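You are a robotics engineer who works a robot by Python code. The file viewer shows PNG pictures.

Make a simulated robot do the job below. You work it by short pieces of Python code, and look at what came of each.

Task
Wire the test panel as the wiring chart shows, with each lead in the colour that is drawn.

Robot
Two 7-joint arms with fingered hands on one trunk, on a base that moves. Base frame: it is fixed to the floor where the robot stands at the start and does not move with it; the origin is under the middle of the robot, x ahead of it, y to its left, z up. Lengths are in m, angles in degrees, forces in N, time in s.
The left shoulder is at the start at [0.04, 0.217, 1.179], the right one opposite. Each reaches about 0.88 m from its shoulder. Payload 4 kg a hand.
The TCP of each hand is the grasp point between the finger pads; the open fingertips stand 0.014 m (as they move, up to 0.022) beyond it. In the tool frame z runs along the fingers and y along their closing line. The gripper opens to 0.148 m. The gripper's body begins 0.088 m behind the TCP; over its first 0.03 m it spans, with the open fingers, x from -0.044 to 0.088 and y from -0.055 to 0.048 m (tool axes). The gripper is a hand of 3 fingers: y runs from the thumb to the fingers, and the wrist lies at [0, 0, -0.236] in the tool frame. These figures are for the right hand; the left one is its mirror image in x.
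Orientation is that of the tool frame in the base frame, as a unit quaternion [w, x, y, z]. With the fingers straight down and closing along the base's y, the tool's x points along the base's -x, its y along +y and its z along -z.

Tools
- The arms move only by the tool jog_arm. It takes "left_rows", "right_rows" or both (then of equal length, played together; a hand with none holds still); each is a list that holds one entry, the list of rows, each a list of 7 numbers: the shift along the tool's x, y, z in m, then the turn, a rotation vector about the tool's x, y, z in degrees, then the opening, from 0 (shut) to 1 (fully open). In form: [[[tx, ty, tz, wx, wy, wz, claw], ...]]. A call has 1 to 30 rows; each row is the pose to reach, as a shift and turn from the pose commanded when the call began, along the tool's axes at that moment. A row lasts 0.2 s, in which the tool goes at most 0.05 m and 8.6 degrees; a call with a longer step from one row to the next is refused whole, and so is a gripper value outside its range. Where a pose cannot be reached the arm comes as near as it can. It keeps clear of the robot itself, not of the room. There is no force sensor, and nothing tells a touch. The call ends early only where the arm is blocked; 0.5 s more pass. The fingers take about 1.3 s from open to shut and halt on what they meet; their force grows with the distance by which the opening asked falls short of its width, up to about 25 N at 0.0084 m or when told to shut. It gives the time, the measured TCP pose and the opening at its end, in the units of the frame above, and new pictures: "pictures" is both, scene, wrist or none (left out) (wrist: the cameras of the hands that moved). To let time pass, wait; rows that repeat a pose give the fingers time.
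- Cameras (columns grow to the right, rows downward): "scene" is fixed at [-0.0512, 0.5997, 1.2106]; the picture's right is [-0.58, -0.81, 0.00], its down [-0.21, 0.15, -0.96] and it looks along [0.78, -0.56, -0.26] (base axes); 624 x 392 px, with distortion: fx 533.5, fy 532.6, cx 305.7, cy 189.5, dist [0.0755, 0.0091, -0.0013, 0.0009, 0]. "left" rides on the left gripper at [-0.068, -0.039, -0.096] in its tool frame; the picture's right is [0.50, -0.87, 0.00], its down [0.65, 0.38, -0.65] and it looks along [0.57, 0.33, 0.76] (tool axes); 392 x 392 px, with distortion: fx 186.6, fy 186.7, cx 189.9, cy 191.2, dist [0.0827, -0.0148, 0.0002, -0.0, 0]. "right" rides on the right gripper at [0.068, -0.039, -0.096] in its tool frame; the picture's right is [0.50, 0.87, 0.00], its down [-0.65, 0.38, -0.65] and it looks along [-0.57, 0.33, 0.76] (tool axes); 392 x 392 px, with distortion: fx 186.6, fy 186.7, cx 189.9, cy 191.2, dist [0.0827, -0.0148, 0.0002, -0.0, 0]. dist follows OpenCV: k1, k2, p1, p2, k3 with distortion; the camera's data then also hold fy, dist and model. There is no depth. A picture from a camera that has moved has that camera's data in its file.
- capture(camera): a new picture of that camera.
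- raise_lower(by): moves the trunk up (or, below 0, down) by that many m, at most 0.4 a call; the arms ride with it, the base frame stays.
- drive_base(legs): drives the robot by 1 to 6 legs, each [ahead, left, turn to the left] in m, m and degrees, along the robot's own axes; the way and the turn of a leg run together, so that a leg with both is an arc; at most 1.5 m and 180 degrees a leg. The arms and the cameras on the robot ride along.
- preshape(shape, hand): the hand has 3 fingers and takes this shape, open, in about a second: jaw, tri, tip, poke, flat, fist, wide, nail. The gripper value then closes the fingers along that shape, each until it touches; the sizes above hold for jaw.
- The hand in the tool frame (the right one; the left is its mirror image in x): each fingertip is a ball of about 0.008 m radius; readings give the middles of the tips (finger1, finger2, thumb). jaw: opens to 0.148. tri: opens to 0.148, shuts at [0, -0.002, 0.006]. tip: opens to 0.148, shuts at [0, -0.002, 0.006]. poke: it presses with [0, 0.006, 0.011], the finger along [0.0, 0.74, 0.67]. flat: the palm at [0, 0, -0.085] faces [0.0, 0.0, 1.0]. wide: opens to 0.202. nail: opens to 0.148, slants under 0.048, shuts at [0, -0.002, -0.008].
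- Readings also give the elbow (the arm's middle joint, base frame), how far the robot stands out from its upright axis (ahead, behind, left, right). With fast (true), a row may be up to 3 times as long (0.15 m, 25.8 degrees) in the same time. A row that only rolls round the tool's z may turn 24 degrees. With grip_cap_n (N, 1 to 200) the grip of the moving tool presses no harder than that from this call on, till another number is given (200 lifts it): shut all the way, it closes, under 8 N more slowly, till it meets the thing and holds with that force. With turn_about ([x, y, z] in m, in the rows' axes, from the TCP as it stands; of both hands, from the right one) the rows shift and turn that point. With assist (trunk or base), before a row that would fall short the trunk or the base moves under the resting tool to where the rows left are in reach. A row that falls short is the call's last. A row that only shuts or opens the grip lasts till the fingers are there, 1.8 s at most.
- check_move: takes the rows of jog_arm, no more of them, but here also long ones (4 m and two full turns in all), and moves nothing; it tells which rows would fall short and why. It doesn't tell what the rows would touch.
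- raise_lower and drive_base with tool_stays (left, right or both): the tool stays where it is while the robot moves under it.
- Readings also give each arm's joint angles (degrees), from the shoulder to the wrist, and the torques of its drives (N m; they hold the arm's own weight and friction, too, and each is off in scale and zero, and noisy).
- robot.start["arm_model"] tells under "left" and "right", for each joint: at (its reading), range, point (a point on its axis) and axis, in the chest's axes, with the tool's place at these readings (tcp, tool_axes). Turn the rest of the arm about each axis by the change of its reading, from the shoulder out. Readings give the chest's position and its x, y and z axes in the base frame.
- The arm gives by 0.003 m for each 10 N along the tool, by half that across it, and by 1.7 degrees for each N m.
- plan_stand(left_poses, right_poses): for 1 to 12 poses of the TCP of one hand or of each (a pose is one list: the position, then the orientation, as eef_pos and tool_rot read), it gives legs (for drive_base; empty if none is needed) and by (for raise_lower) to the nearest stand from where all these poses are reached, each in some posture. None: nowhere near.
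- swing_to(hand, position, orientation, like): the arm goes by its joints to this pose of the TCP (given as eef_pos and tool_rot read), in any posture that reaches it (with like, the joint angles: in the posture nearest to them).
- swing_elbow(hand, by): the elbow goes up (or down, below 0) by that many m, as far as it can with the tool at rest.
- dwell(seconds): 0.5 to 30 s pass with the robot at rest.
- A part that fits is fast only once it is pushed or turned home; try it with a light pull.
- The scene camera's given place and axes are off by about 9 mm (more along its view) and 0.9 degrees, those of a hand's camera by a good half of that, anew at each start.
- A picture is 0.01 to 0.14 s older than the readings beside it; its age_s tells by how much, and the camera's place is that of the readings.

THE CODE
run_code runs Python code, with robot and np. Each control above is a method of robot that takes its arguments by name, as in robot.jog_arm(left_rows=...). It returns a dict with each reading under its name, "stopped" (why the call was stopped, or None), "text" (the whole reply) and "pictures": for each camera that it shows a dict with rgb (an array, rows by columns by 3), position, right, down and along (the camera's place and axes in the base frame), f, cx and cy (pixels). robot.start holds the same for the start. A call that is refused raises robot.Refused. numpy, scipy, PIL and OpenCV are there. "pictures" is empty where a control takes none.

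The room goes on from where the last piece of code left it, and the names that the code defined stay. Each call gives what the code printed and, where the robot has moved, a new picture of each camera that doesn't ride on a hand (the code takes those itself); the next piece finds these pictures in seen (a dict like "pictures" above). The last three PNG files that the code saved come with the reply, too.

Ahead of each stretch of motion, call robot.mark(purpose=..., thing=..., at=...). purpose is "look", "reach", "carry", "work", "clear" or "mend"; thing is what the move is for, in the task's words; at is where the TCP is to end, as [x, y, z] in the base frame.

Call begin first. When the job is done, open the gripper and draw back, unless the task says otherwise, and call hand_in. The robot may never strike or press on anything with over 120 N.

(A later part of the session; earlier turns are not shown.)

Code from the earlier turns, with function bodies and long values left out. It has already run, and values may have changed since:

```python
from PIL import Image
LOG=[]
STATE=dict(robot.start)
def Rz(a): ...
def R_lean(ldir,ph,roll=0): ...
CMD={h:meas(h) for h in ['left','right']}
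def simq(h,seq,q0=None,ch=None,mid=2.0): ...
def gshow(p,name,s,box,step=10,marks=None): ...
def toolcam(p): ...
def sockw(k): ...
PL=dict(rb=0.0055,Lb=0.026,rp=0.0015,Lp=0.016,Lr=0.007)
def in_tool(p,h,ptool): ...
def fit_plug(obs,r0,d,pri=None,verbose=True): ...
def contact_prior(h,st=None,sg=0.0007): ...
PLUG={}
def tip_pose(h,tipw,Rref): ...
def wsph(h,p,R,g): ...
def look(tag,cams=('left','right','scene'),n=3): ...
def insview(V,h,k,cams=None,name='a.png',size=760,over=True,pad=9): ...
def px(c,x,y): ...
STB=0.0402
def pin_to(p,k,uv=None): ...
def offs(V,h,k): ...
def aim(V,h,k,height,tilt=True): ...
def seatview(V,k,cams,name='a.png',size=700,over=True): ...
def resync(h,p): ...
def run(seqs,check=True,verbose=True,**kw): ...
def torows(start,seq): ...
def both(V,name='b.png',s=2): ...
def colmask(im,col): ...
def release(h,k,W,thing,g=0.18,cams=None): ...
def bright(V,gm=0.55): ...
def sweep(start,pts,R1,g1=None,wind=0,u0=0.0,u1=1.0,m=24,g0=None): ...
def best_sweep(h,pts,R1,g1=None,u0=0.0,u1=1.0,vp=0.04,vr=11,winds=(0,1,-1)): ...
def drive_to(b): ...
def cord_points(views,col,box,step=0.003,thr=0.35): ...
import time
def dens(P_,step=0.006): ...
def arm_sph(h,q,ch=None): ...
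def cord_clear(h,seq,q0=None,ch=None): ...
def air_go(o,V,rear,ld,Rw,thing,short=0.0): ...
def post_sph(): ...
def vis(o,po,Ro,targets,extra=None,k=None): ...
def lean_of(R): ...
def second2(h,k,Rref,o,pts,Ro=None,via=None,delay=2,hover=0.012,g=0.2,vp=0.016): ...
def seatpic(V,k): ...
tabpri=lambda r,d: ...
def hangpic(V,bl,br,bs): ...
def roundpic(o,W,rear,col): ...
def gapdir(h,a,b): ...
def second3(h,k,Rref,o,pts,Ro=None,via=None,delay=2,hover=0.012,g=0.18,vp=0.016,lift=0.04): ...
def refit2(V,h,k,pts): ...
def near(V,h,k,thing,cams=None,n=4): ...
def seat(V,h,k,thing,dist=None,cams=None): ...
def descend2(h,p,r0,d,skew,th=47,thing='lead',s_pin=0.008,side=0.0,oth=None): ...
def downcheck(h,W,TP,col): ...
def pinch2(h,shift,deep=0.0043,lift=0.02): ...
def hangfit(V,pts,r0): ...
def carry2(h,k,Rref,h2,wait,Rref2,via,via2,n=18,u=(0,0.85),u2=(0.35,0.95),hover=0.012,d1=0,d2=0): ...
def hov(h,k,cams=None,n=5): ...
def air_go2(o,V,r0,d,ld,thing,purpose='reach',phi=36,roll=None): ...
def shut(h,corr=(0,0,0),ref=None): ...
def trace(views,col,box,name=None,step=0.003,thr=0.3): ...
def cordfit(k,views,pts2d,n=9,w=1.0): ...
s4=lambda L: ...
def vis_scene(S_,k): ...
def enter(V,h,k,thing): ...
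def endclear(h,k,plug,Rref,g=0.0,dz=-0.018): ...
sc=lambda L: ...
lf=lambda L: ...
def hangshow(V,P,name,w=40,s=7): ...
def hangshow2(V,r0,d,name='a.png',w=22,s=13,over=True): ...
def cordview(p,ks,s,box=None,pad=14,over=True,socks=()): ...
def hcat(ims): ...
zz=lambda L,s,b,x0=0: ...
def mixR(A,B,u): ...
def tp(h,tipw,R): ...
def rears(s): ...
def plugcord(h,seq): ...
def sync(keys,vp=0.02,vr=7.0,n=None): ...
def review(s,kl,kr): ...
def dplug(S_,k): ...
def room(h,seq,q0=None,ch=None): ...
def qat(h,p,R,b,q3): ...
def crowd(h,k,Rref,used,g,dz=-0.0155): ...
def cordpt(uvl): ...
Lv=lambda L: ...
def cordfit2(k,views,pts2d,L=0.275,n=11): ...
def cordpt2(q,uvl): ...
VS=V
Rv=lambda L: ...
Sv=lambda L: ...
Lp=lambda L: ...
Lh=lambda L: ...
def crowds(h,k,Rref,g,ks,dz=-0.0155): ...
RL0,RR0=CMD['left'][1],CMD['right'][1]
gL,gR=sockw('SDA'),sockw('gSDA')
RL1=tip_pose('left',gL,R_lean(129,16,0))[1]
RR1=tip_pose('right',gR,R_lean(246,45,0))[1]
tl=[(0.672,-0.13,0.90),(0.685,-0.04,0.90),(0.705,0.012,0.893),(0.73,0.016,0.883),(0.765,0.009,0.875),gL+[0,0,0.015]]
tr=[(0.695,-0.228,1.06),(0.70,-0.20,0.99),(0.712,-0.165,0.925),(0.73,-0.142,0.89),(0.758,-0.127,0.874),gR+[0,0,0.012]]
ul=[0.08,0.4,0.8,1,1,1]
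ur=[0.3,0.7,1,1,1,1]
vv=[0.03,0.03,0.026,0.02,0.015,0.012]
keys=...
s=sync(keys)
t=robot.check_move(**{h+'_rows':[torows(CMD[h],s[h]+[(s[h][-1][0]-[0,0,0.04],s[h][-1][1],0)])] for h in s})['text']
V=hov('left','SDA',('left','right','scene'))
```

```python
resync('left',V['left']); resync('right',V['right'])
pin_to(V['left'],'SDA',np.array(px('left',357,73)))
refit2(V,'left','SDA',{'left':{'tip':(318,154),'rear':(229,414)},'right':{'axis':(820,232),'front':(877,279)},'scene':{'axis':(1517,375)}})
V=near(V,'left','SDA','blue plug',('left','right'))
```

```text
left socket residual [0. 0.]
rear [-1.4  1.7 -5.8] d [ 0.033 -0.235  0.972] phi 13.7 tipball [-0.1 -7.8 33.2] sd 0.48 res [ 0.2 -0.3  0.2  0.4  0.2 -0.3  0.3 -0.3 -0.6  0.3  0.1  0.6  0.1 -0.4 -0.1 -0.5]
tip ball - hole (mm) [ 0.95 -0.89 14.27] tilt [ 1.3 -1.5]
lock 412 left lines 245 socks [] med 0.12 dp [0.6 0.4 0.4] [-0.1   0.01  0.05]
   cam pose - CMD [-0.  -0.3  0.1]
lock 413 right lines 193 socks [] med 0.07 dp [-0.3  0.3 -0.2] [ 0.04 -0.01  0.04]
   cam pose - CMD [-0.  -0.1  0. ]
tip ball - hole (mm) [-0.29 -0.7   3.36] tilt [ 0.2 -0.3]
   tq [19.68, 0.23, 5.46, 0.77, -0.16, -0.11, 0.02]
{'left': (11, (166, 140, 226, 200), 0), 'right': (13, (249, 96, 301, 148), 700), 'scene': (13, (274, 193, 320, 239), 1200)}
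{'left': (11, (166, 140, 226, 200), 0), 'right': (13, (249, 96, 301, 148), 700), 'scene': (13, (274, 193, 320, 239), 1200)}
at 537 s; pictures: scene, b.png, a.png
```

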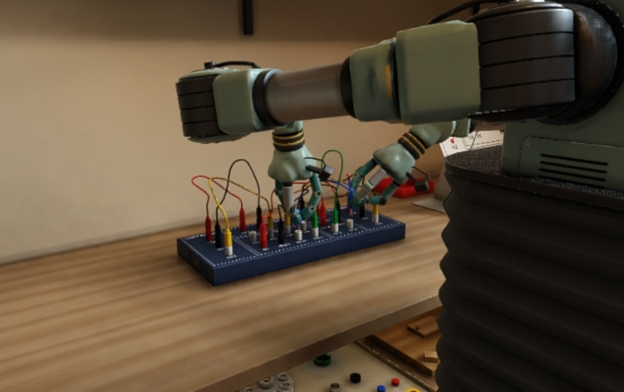

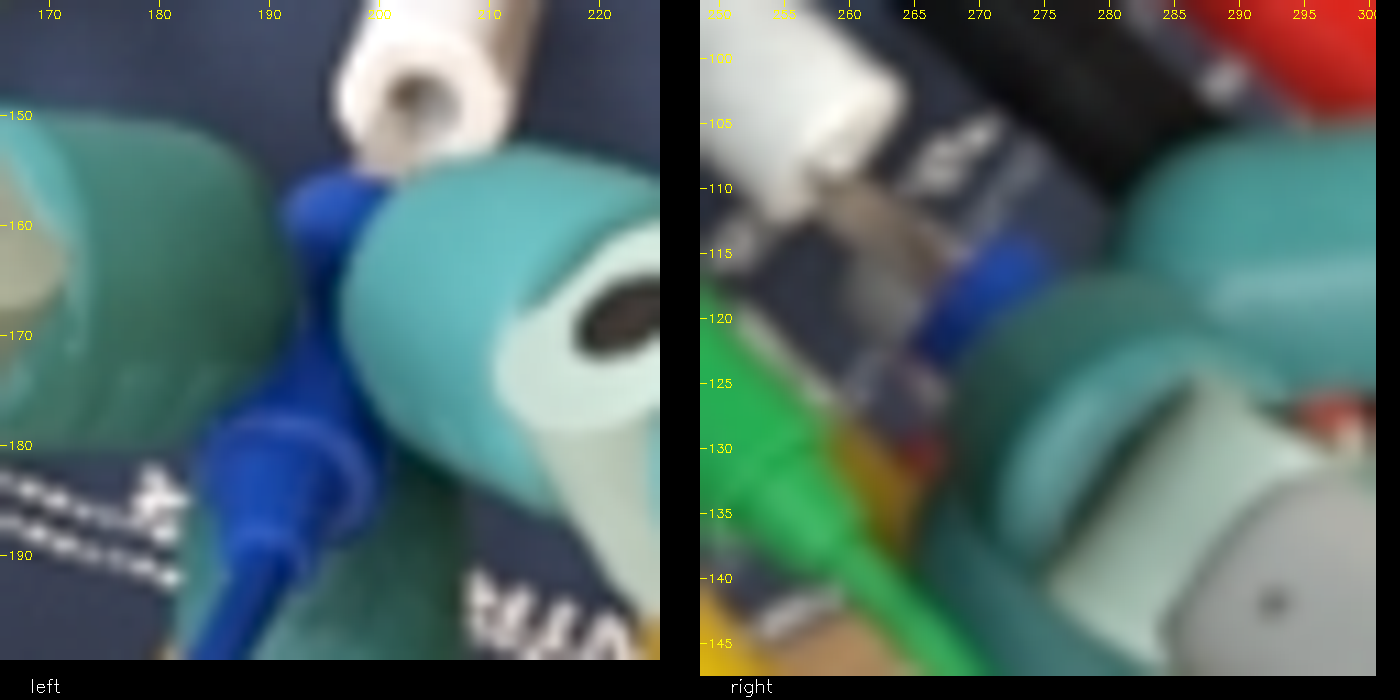

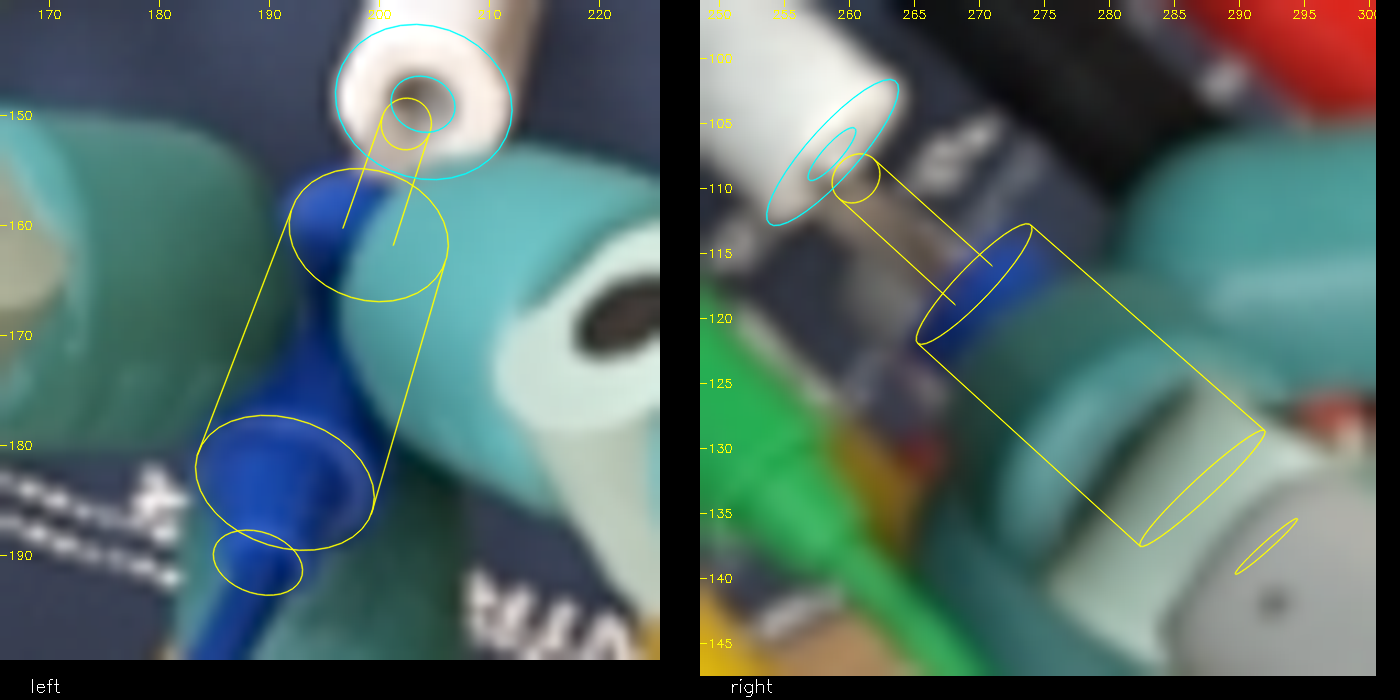

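```python
V2=look('near',('left','right','scene'),n=8); V=V2
insview(V,'left','SDA',['left','right','scene'],'b.png',size=650,over=False,pad=4); insview(V,'left','SDA',['left','right','scene'],'a.png',size=650,pad=4)
```

```text
lock 414 left lines 244 socks [] med 0.12 dp [0.6 0.5 0.4] [-0.09  0.01  0.05]
   cam pose - CMD [-0.  -0.3  0.1]
lock 415 right lines 192 socks [] med 0.06 dp [-0.3  0.3 -0.2] [ 0.04 -0.01  0.04]
   cam pose - CMD [-0.  -0.1  0. ]
{'left': (13, (171, 145, 221, 195), 0), 'right': (15, (254, 101, 296, 143), 650), 'scene': (20, (281, 202, 313, 234), 1300)}
{'left': (13, (171, 145, 221, 195), 0), 'right': (15, (254, 101, 296, 143), 650), 'scene': (20, (281, 202, 313, 234), 1300)}
at 543 s; pictures: b.png, a.png
```

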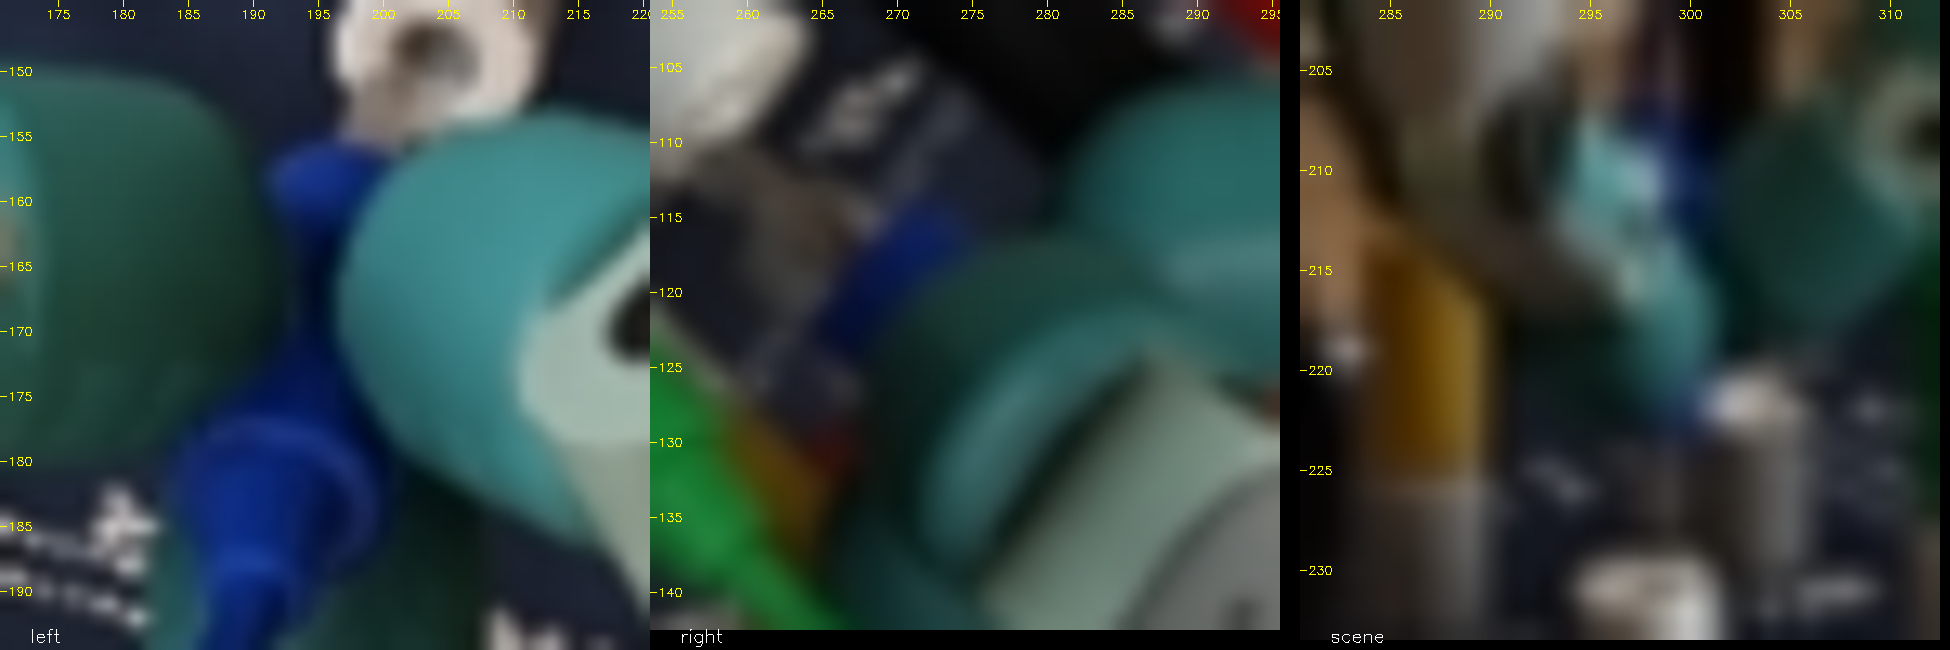

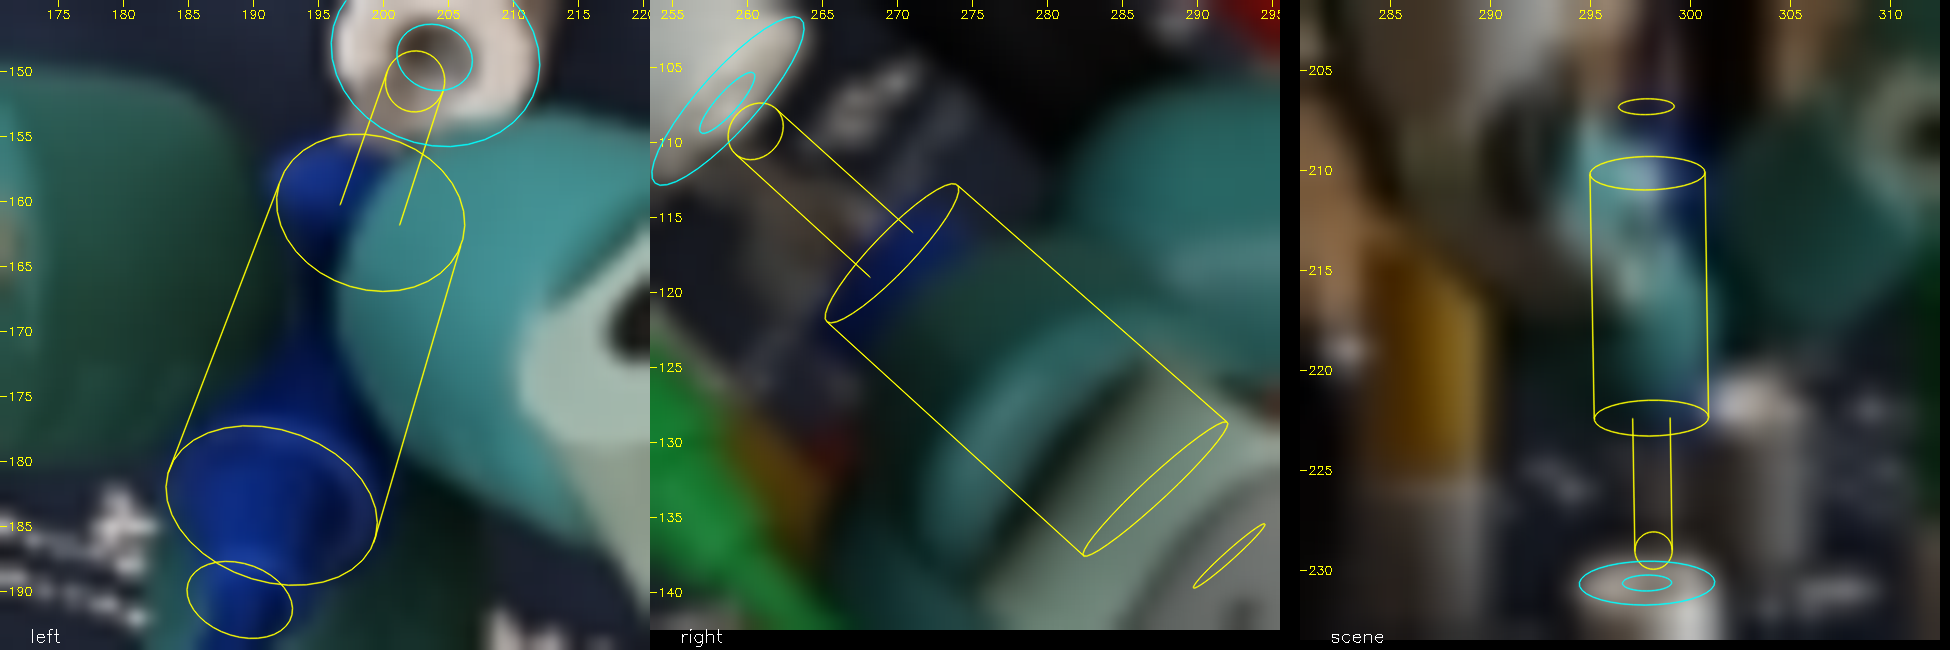

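```python
A=[byid_ for byid_ in LOG if byid_['id'] in (409,412,414)]; Ar=[x for x in LOG if x['id'] in (410,413,415)]
time.sleep(2.0); V3=look('near',('left','right'),n=2)
f=lambda p,box,s:gshow(bright({'a':p},0.75)['a'],None,s,box,step=5)
Image.fromarray(np.vstack([hcat([f(p,(180,140,215,195),12) for p in A+[V3['left']]]),hcat([f(p,(250,100,285,130),12) for p in Ar+[V3['right']]])])).save('a.png'); both(bright(V3,0.75),'b.png')
print(np.abs(V3['left']['rgb'].astype(float)-V2['left']['rgb']).mean())
```

```text
lock 417 left lines 244 socks [] med 0.12 dp [0.6 0.5 0.4] [-0.09  0.    0.05]
   cam pose - CMD [-0.  -0.3  0.1]
lock 418 right lines 192 socks [] med 0.07 dp [-0.3  0.3 -0.2] [ 0.04 -0.01  0.04]
   cam pose - CMD [-0.  -0.1  0. ]
2.928940198528391
at 543 s; pictures: a.png, b.png
```

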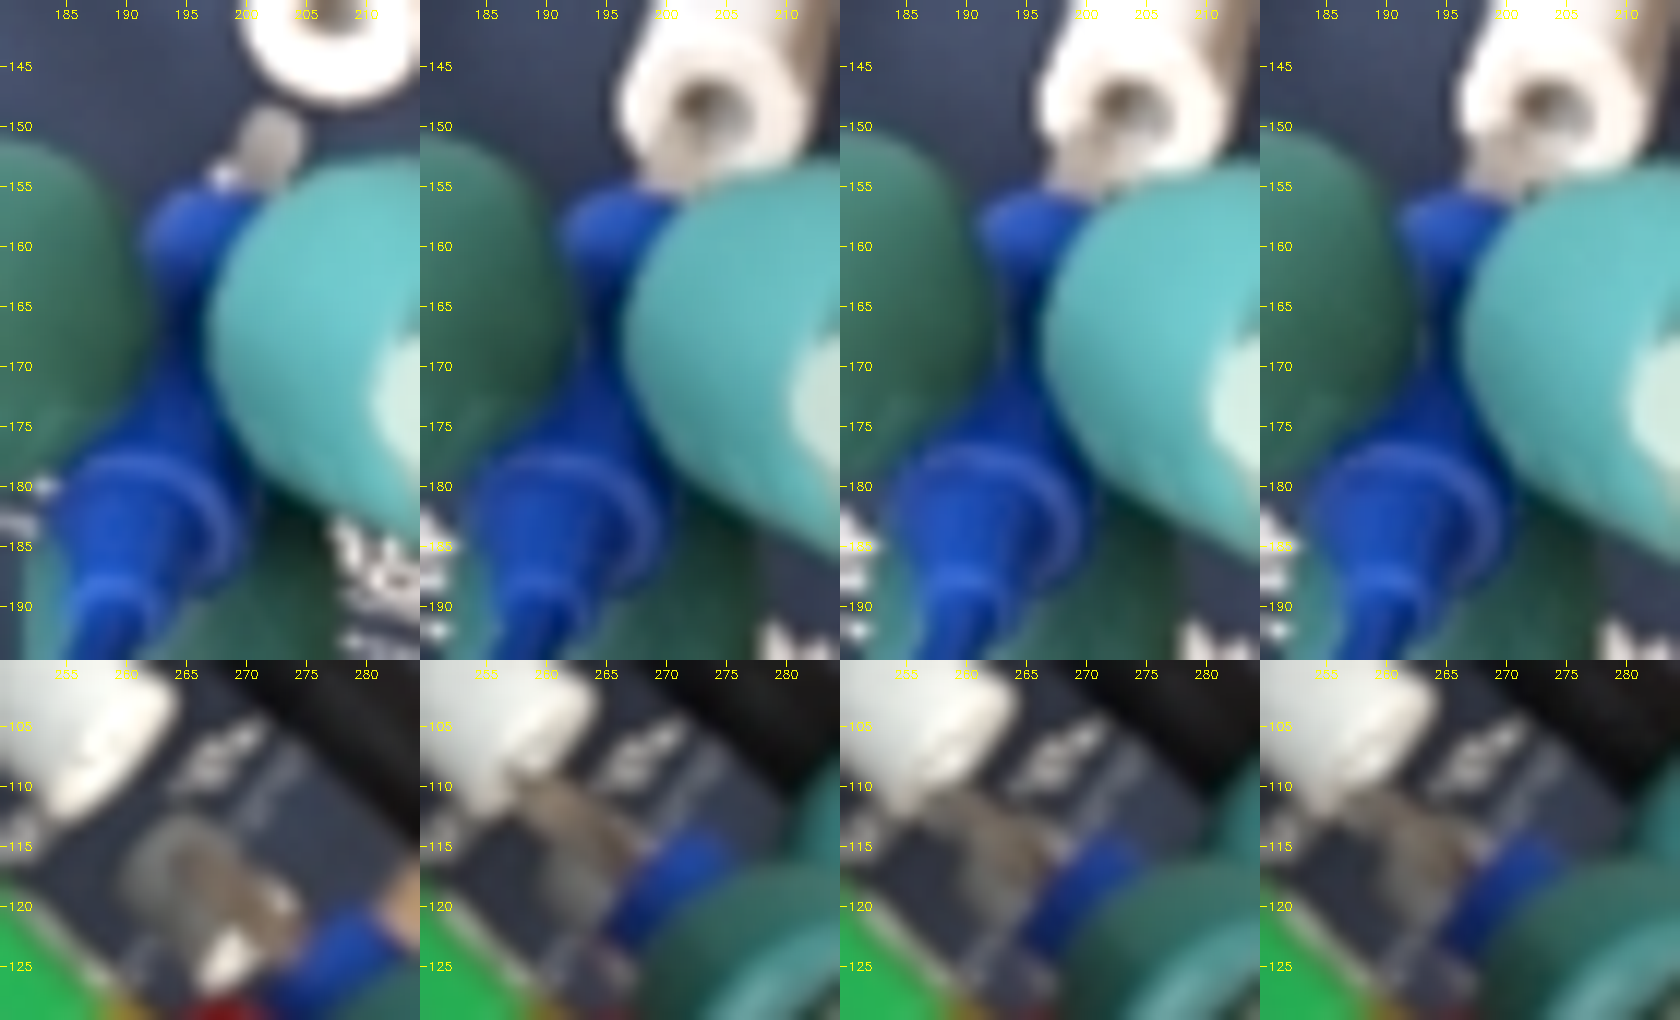

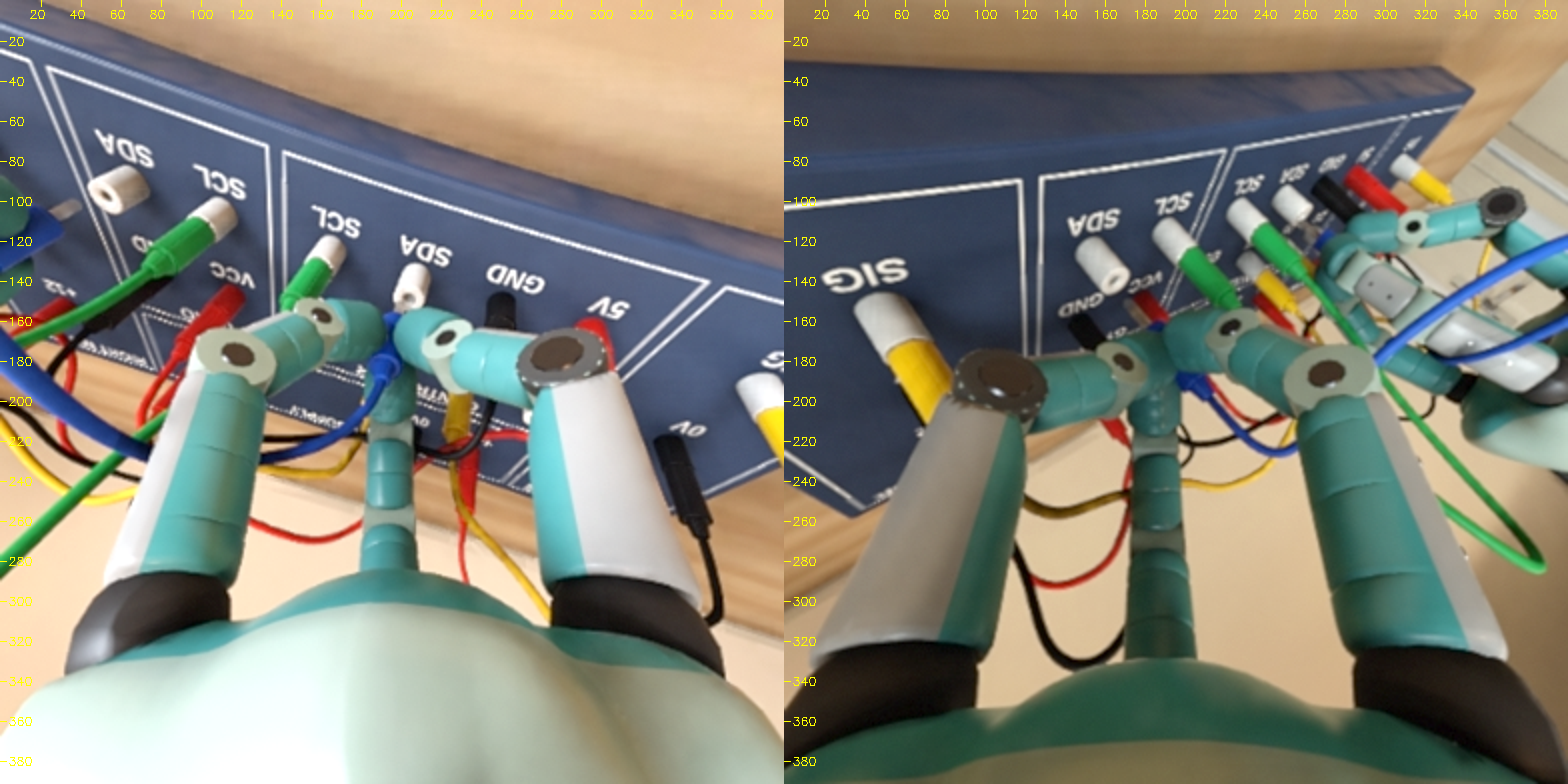

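```python
V=look('near',('left','right','scene'),n=8); h='left'
tc=toolcam(V['left']); rc_=in_tool(V['right'],'left',V['left']); sc_=in_tool(V['scene'],'left',V['left']); r_,d_=PLUG['left']; cp=contact_prior('left',V['left']['state'],0.0012)
PLUG['left']=fit_plug([(tc,STB,np.array([200.2,152.0]),0.4),(tc,0,np.array([191.2,182.7]),0.6),(tc,-0.007,np.array([189.3,190.3]),0.6),(rc_,STB,np.array([258.9,112.1]),0.5),(rc_,PL['Lb'],np.array([269.3,118.9]),0.6),(sc_,'axis',np.array([298.4,226.0]),0.6)],r_,d_,lambda r,d:np.r_[cp(r,d),(d-d_)/0.08,(r-r_)/0.002]); offs(V,'left','SDA')
B=bright(V,0.75); insview(B,'left','SDA',['left','right','scene'],'b.png',size=650,over=False,pad=5); insview(B,'left','SDA',['left','right','scene'],'a.png',size=650,pad=5)
```

```text
lock 419 left lines 245 socks [] med 0.11 dp [0.6 0.5 0.4] [-0.09  0.01  0.05]
   cam pose - CMD [-0.  -0.3  0.1]
lock 420 right lines 191 socks [] med 0.07 dp [-0.3  0.3 -0.2] [ 0.04 -0.    0.04]
   cam pose - CMD [-0.  -0.1  0. ]
rear [-1.9  1.4 -6.3] d [ 0.054 -0.168  0.984] phi 10.1 tipball [ 0.3 -5.4 33.3] sd 0.44 res [-0.4  0.9  0.1  1.   0.1 -0.3  0.3 -1.6 -0.9 -0.3 -0.3 -1.  -0.1  0.3  0.8  0.2 -0.2 -0.1 -0.2]
tip ball - hole (mm) [ 1.55 -2.25  3.9 ] tilt [ 3.6 -2.5]
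{'left': (12, (170, 144, 222, 196), 0), 'right': (14, (254, 100, 298, 144), 650), 'scene': (19, (281, 201, 315, 235), 1300)}
{'left': (12, (170, 144, 222, 196), 0), 'right': (14, (254, 100, 298, 144), 650), 'scene': (19, (281, 201, 315, 235), 1300)}
at 543 s; pictures: b.png, a.png
```

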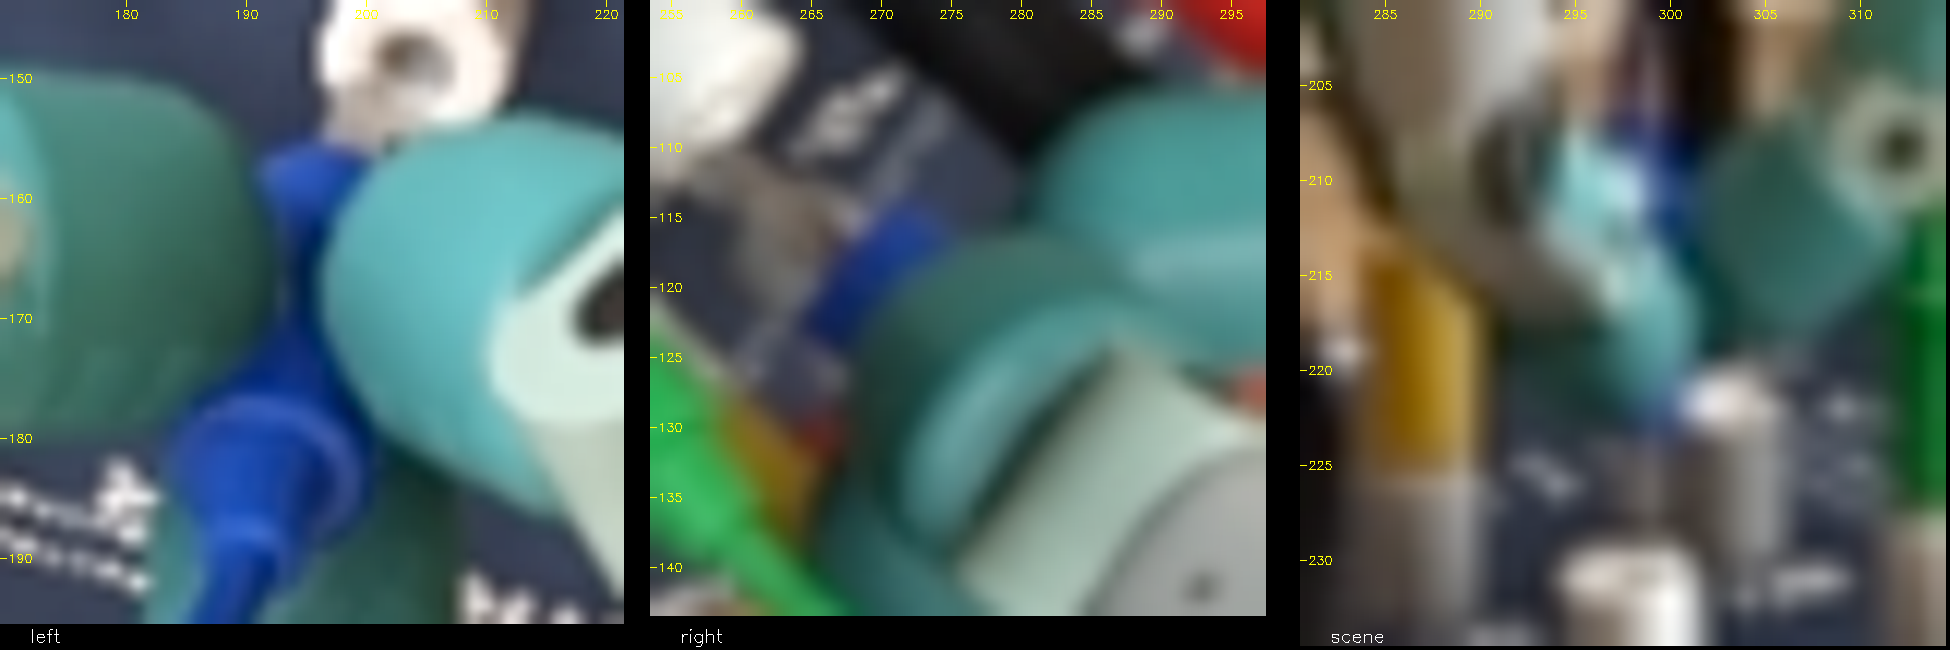

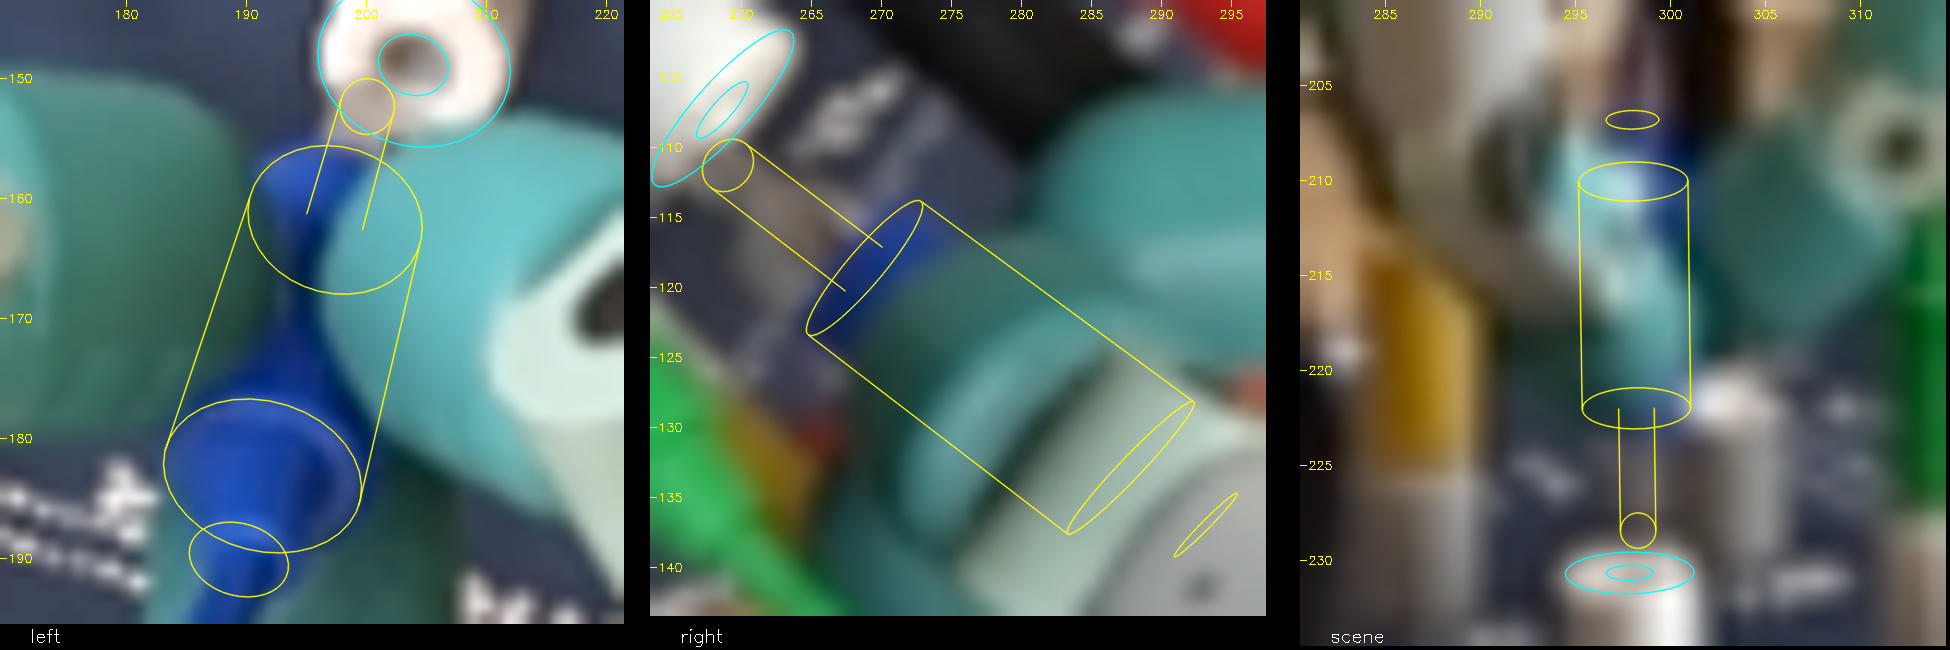

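```python
pa_,Ra_=aim(V,'left','SDA',0.0035)
for yaw in (-6,-3,0,3):
    R=Rz(yaw)@Ra_; p,_=tp('left',sockw('SDA')-[0,0,0.0155],R)
    print(yaw,[[dplug(wsph('left',p,R,g),u)[0] for u in ('GND','SCL','D6')] for g in (0,0.15,0.19)],simq('left',[(p,R,0)],mid=0.0)[0].round(0))
```

```text
-6 [[5.5, 6.3, 2.7], [5.9, 3.0, -1.6], [6.2, 1.9, -3.1]] [[  81.   25.  -91.   78. -119.   89.  151.]]
-3 [[7.0, 5.4, 3.8], [7.8, 1.9, -0.5], [8.0, 0.6, -1.5]] [[  81.   25.  -91.   79. -120.   89.  154.]]
0 [[8.6, 4.6, 4.7], [9.4, 0.6, 0.9], [9.7, -0.6, -0.0]] [[  81.   25.  -90.   79. -121.   89.  158.]]
3 [[10.2, 3.8, 5.8], [11.0, -0.9, 2.3], [11.4, -2.0, 1.6]] [[  80.   25.  -90.   80. -122.   89.  161.]]
at 543 s; pictures: none, as the robot has not moved
```

```python
V=near(V,'left','SDA','blue plug',('left','right'),n=2)
```

```text
lock 422 left lines 245 socks [] med 0.12 dp [-0.3  1.  -0.1] [-0.01 -0.06 -0.03]
   cam pose - CMD [-0.2  0.1  0.3]
lock 423 right lines 191 socks ['SDA'] med 0.08 dp [-0.3  0.4 -0.2] [ 0.02 -0.01  0.03]
   cam pose - CMD [-0. -0.  0.]
tip ball - hole (mm) [-0.09  0.58  3.62] tilt [0.1 0.3]
   tq [20.12, 0.13, 4.72, -0.3, -0.11, -0.06, -0.02]
{'left': (12, (165, 141, 223, 199), 0), 'right': (13, (249, 96, 301, 148), 700), 'scene': (19, (281, 201, 315, 235), 1300)}
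{'left': (12, (165, 141, 223, 199), 0), 'right': (13, (249, 96, 301, 148), 700), 'scene': (19, (281, 201, 315, 235), 1300)}
at 545 s; pictures: scene, b.png, a.png
```

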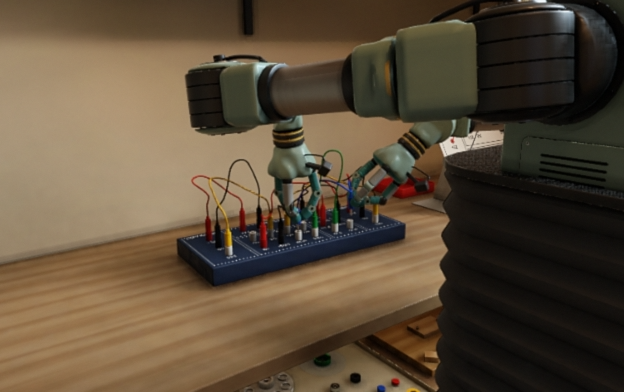

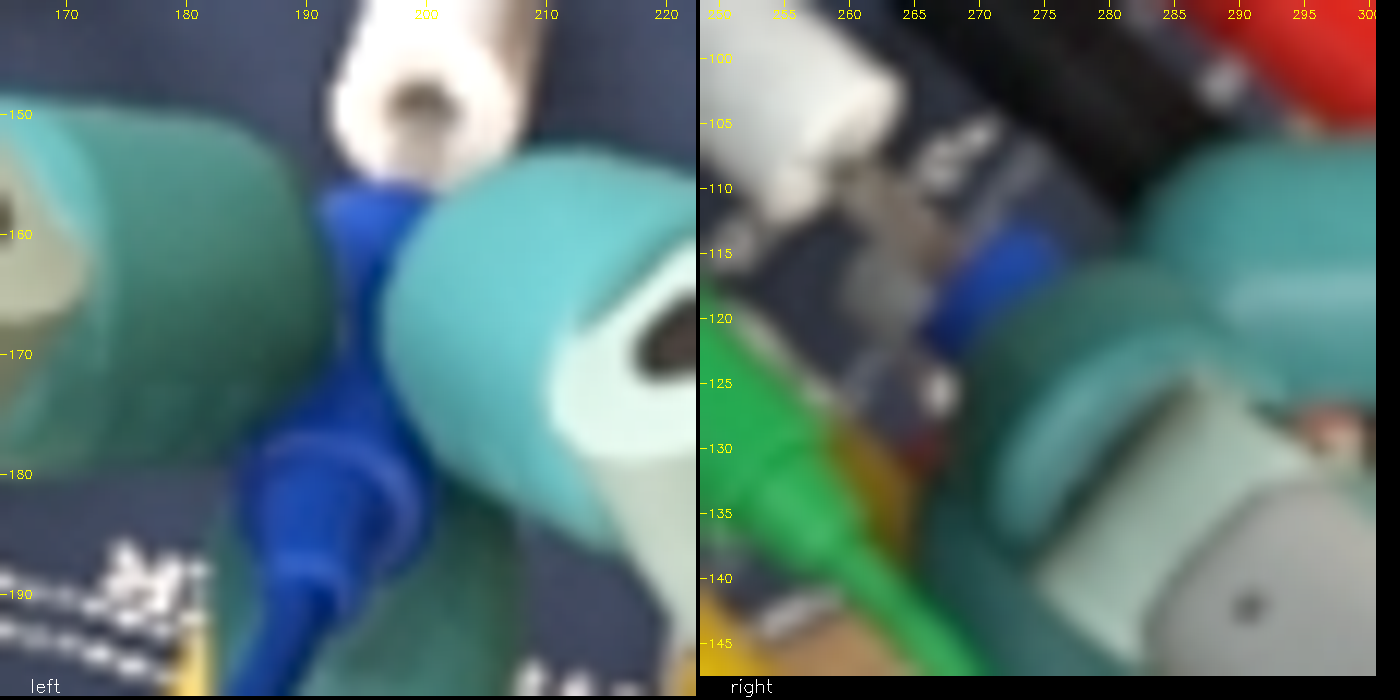

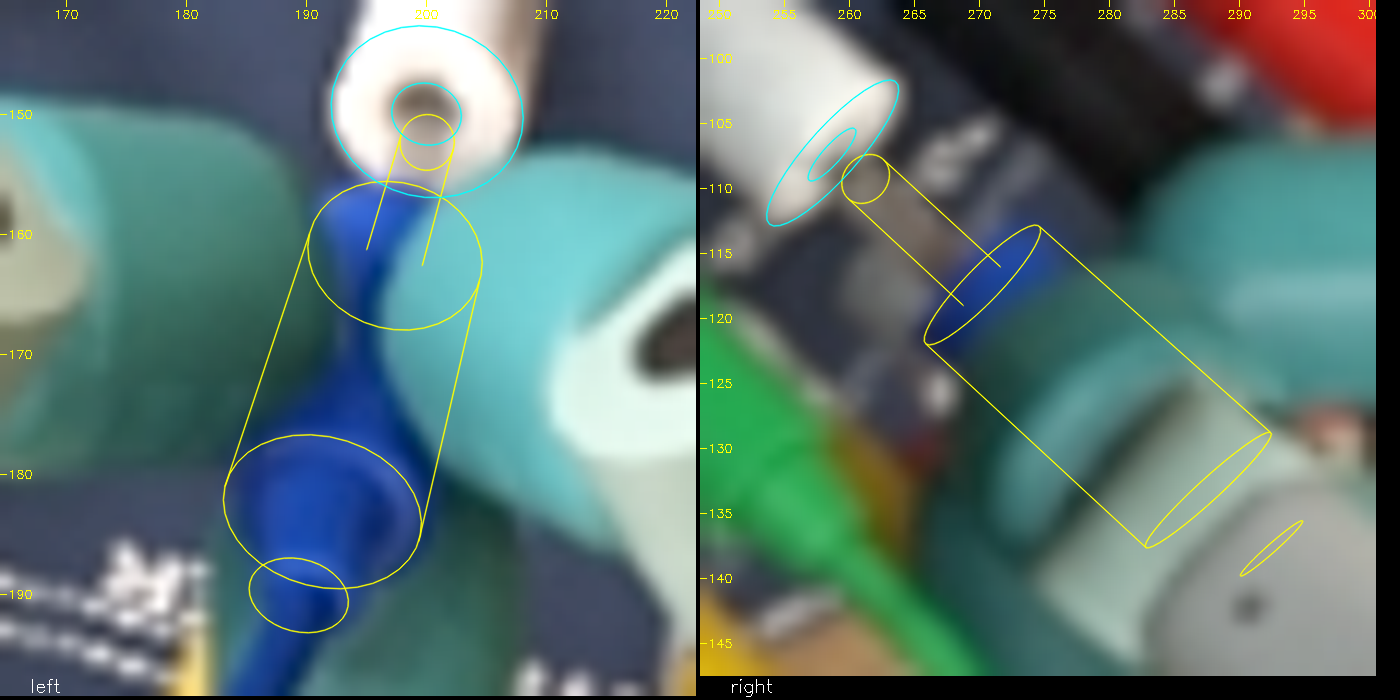

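```python
W,ok=seat(V,'left','SDA','blue plug',cams=('left','right')); print(ok)
```

```text
tip ball - hole (mm) [-0.09  0.58  3.62] tilt [0.1 0.3]
lock 424 left lines 241 socks [] med 0.12 dp [ 0.8 -0.3  0.6] [-0.17  0.01 -0.06]
   cam pose - CMD [-0.3  0.2  2.4]
tip ball - hole (mm) [-0.05  0.1  -1.89] tilt [0.2 0.3]
   tips [[-0.0103, 0.0044, 0.0032], [0.0089, 0.0043, 0.003], [-0.0002, -0.0107, 0.0028]] tq [18.61, -0.5, 4.57, -0.39, -0.03, -0.13, 0.12]
lock 425 left lines 236 socks [] med 0.11 dp [ 0.6  0.3 -0.7] [-0.08 -0.01 -0.02]
   cam pose - CMD [ 0.3  0.3 11.4]
lock 426 right lines 195 socks [] med 0.08 dp [ 0.   1.  -0.3] [0.07 0.04 0.03]
   cam pose - CMD [-1.3  0.   0.8]
tip ball - hole (mm) [  0.68   0.06 -14.4 ] tilt [0.5 0.2]
   tips [[-0.011, 0.0036, 0.0031], [0.0101, 0.0038, 0.0014], [-0.0002, -0.0107, 0.0028]] tq [10.43, -0.12, 1.65, -1.13, -0.82, -0.51, -0.11]
{'left': (10, (166, 143, 222, 199), 0), 'right': (12, (239, 90, 287, 138), 600), 'scene': (19, (281, 201, 315, 235), 1300)}
give [ 0.3  0.3 11.4]
True
at 547 s; pictures: scene, a.png
```

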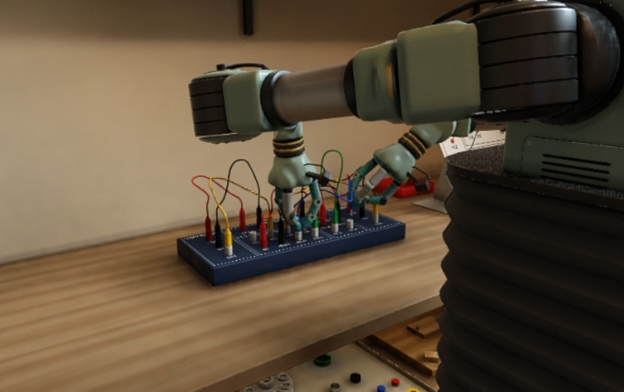

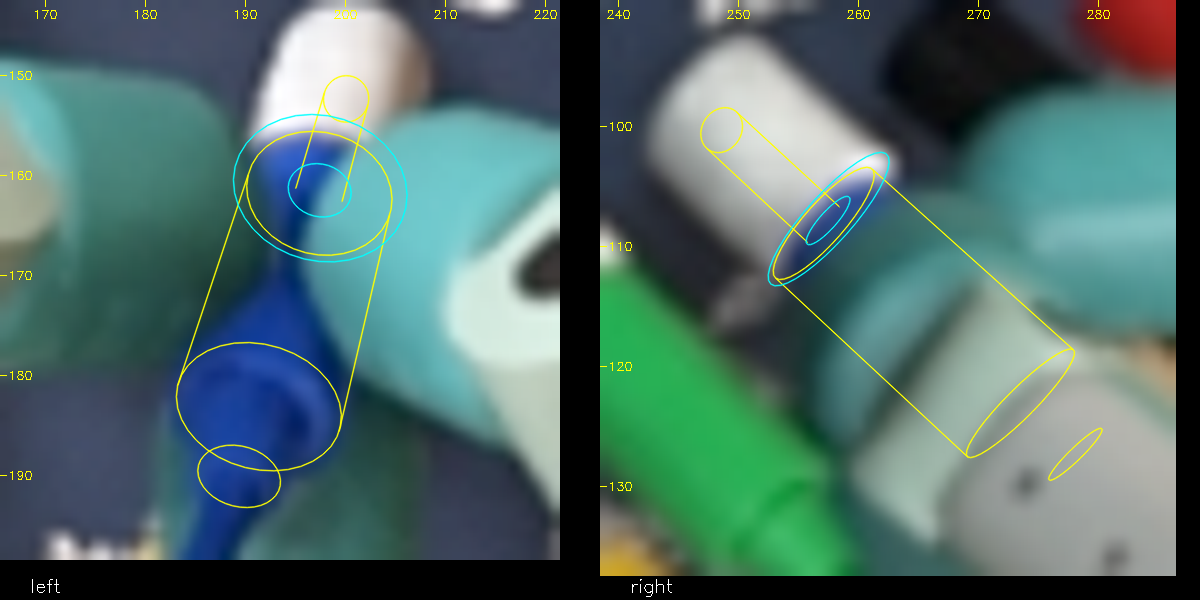

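```python
V=release('left','SDA',W,'blue plug',0.18,('left','right')); print(STATE['left_fingertips']); B=bright(V,0.75)
sp=np.hstack([seatview(B,'SDA',['left','right'],None,size=420),seatview(B,'SDA',['left','right'],None,size=420,over=False)])
V=hov('right','gSDA',('right','left','scene'),n=4); Image.fromarray(np.vstack([np.array(Image.open('b.png')),np.pad(sp,((0,0),(0,1800-sp.shape[1]),(0,0)))])).save('b.png')
```

```text
lock 427 left lines 236 socks ['D9'] med 0.1 dp [0.3 0.2 0.3] [-0.11 -0.05  0.03]
   cam pose - CMD [-0.5  0.7  0.5]
lock 428 right lines 193 socks [] med 0.09 dp [-1.   1.   0.3] [-0.02  0.    0.12]
   cam pose - CMD [-0.3 -0.2  0.3]
[[-0.0214, 0.0118, 0.0061], [0.0187, 0.0108, 0.0063], [-0.0002, -0.0218, 0.0068]]
lock 429 right lines 193 socks [] med 0.09 dp [-1.   1.   0.3] [-0.02  0.    0.12]
   cam pose - CMD [-0.3 -0.2  0.3]
lock 430 left lines 237 socks ['D9'] med 0.1 dp [0.3 0.2 0.3] [-0.11 -0.05  0.03]
   cam pose - CMD [-0.  0.  0.]
tip ball - hole (mm) [-0.78 -1.79 12.55] tilt [-0.1 -0.3]
{'right': (7, (151, 131, 227, 207), 0), 'scene': (13, (328, 184, 372, 228), 600)}
{'right': (7, (151, 131, 227, 207), 0), 'scene': (13, (328, 184, 372, 228), 600)}
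Traceback (most recent call last):
  File "code306", line 3, in <module>
    V=hov('right','gSDA',('right','left','scene'),n=4); Image.fromarray(np.vstack([np.array(Image.open('b.png')),np.pad(sp,((0,0),(0,1800-sp.shape[1]),(0,0)))])).save('b.png')
                                                                        ~~~~~~~~~^^^^^^^^^^^^^^^^^^^^^^^^^^^^^^^^^^^^^^^^^^^^^^^^^^^^^^^^^^^^^^^^^^^^^^^^^^^^^^^
ValueError: all the input array dimensions except for the concatenation axis must match exactly, but along dimension 1, the array at index 0 has size 1200 and the array at index 1 has size 1800
at 549 s; pictures: scene, b.png, a.png, c.png
```

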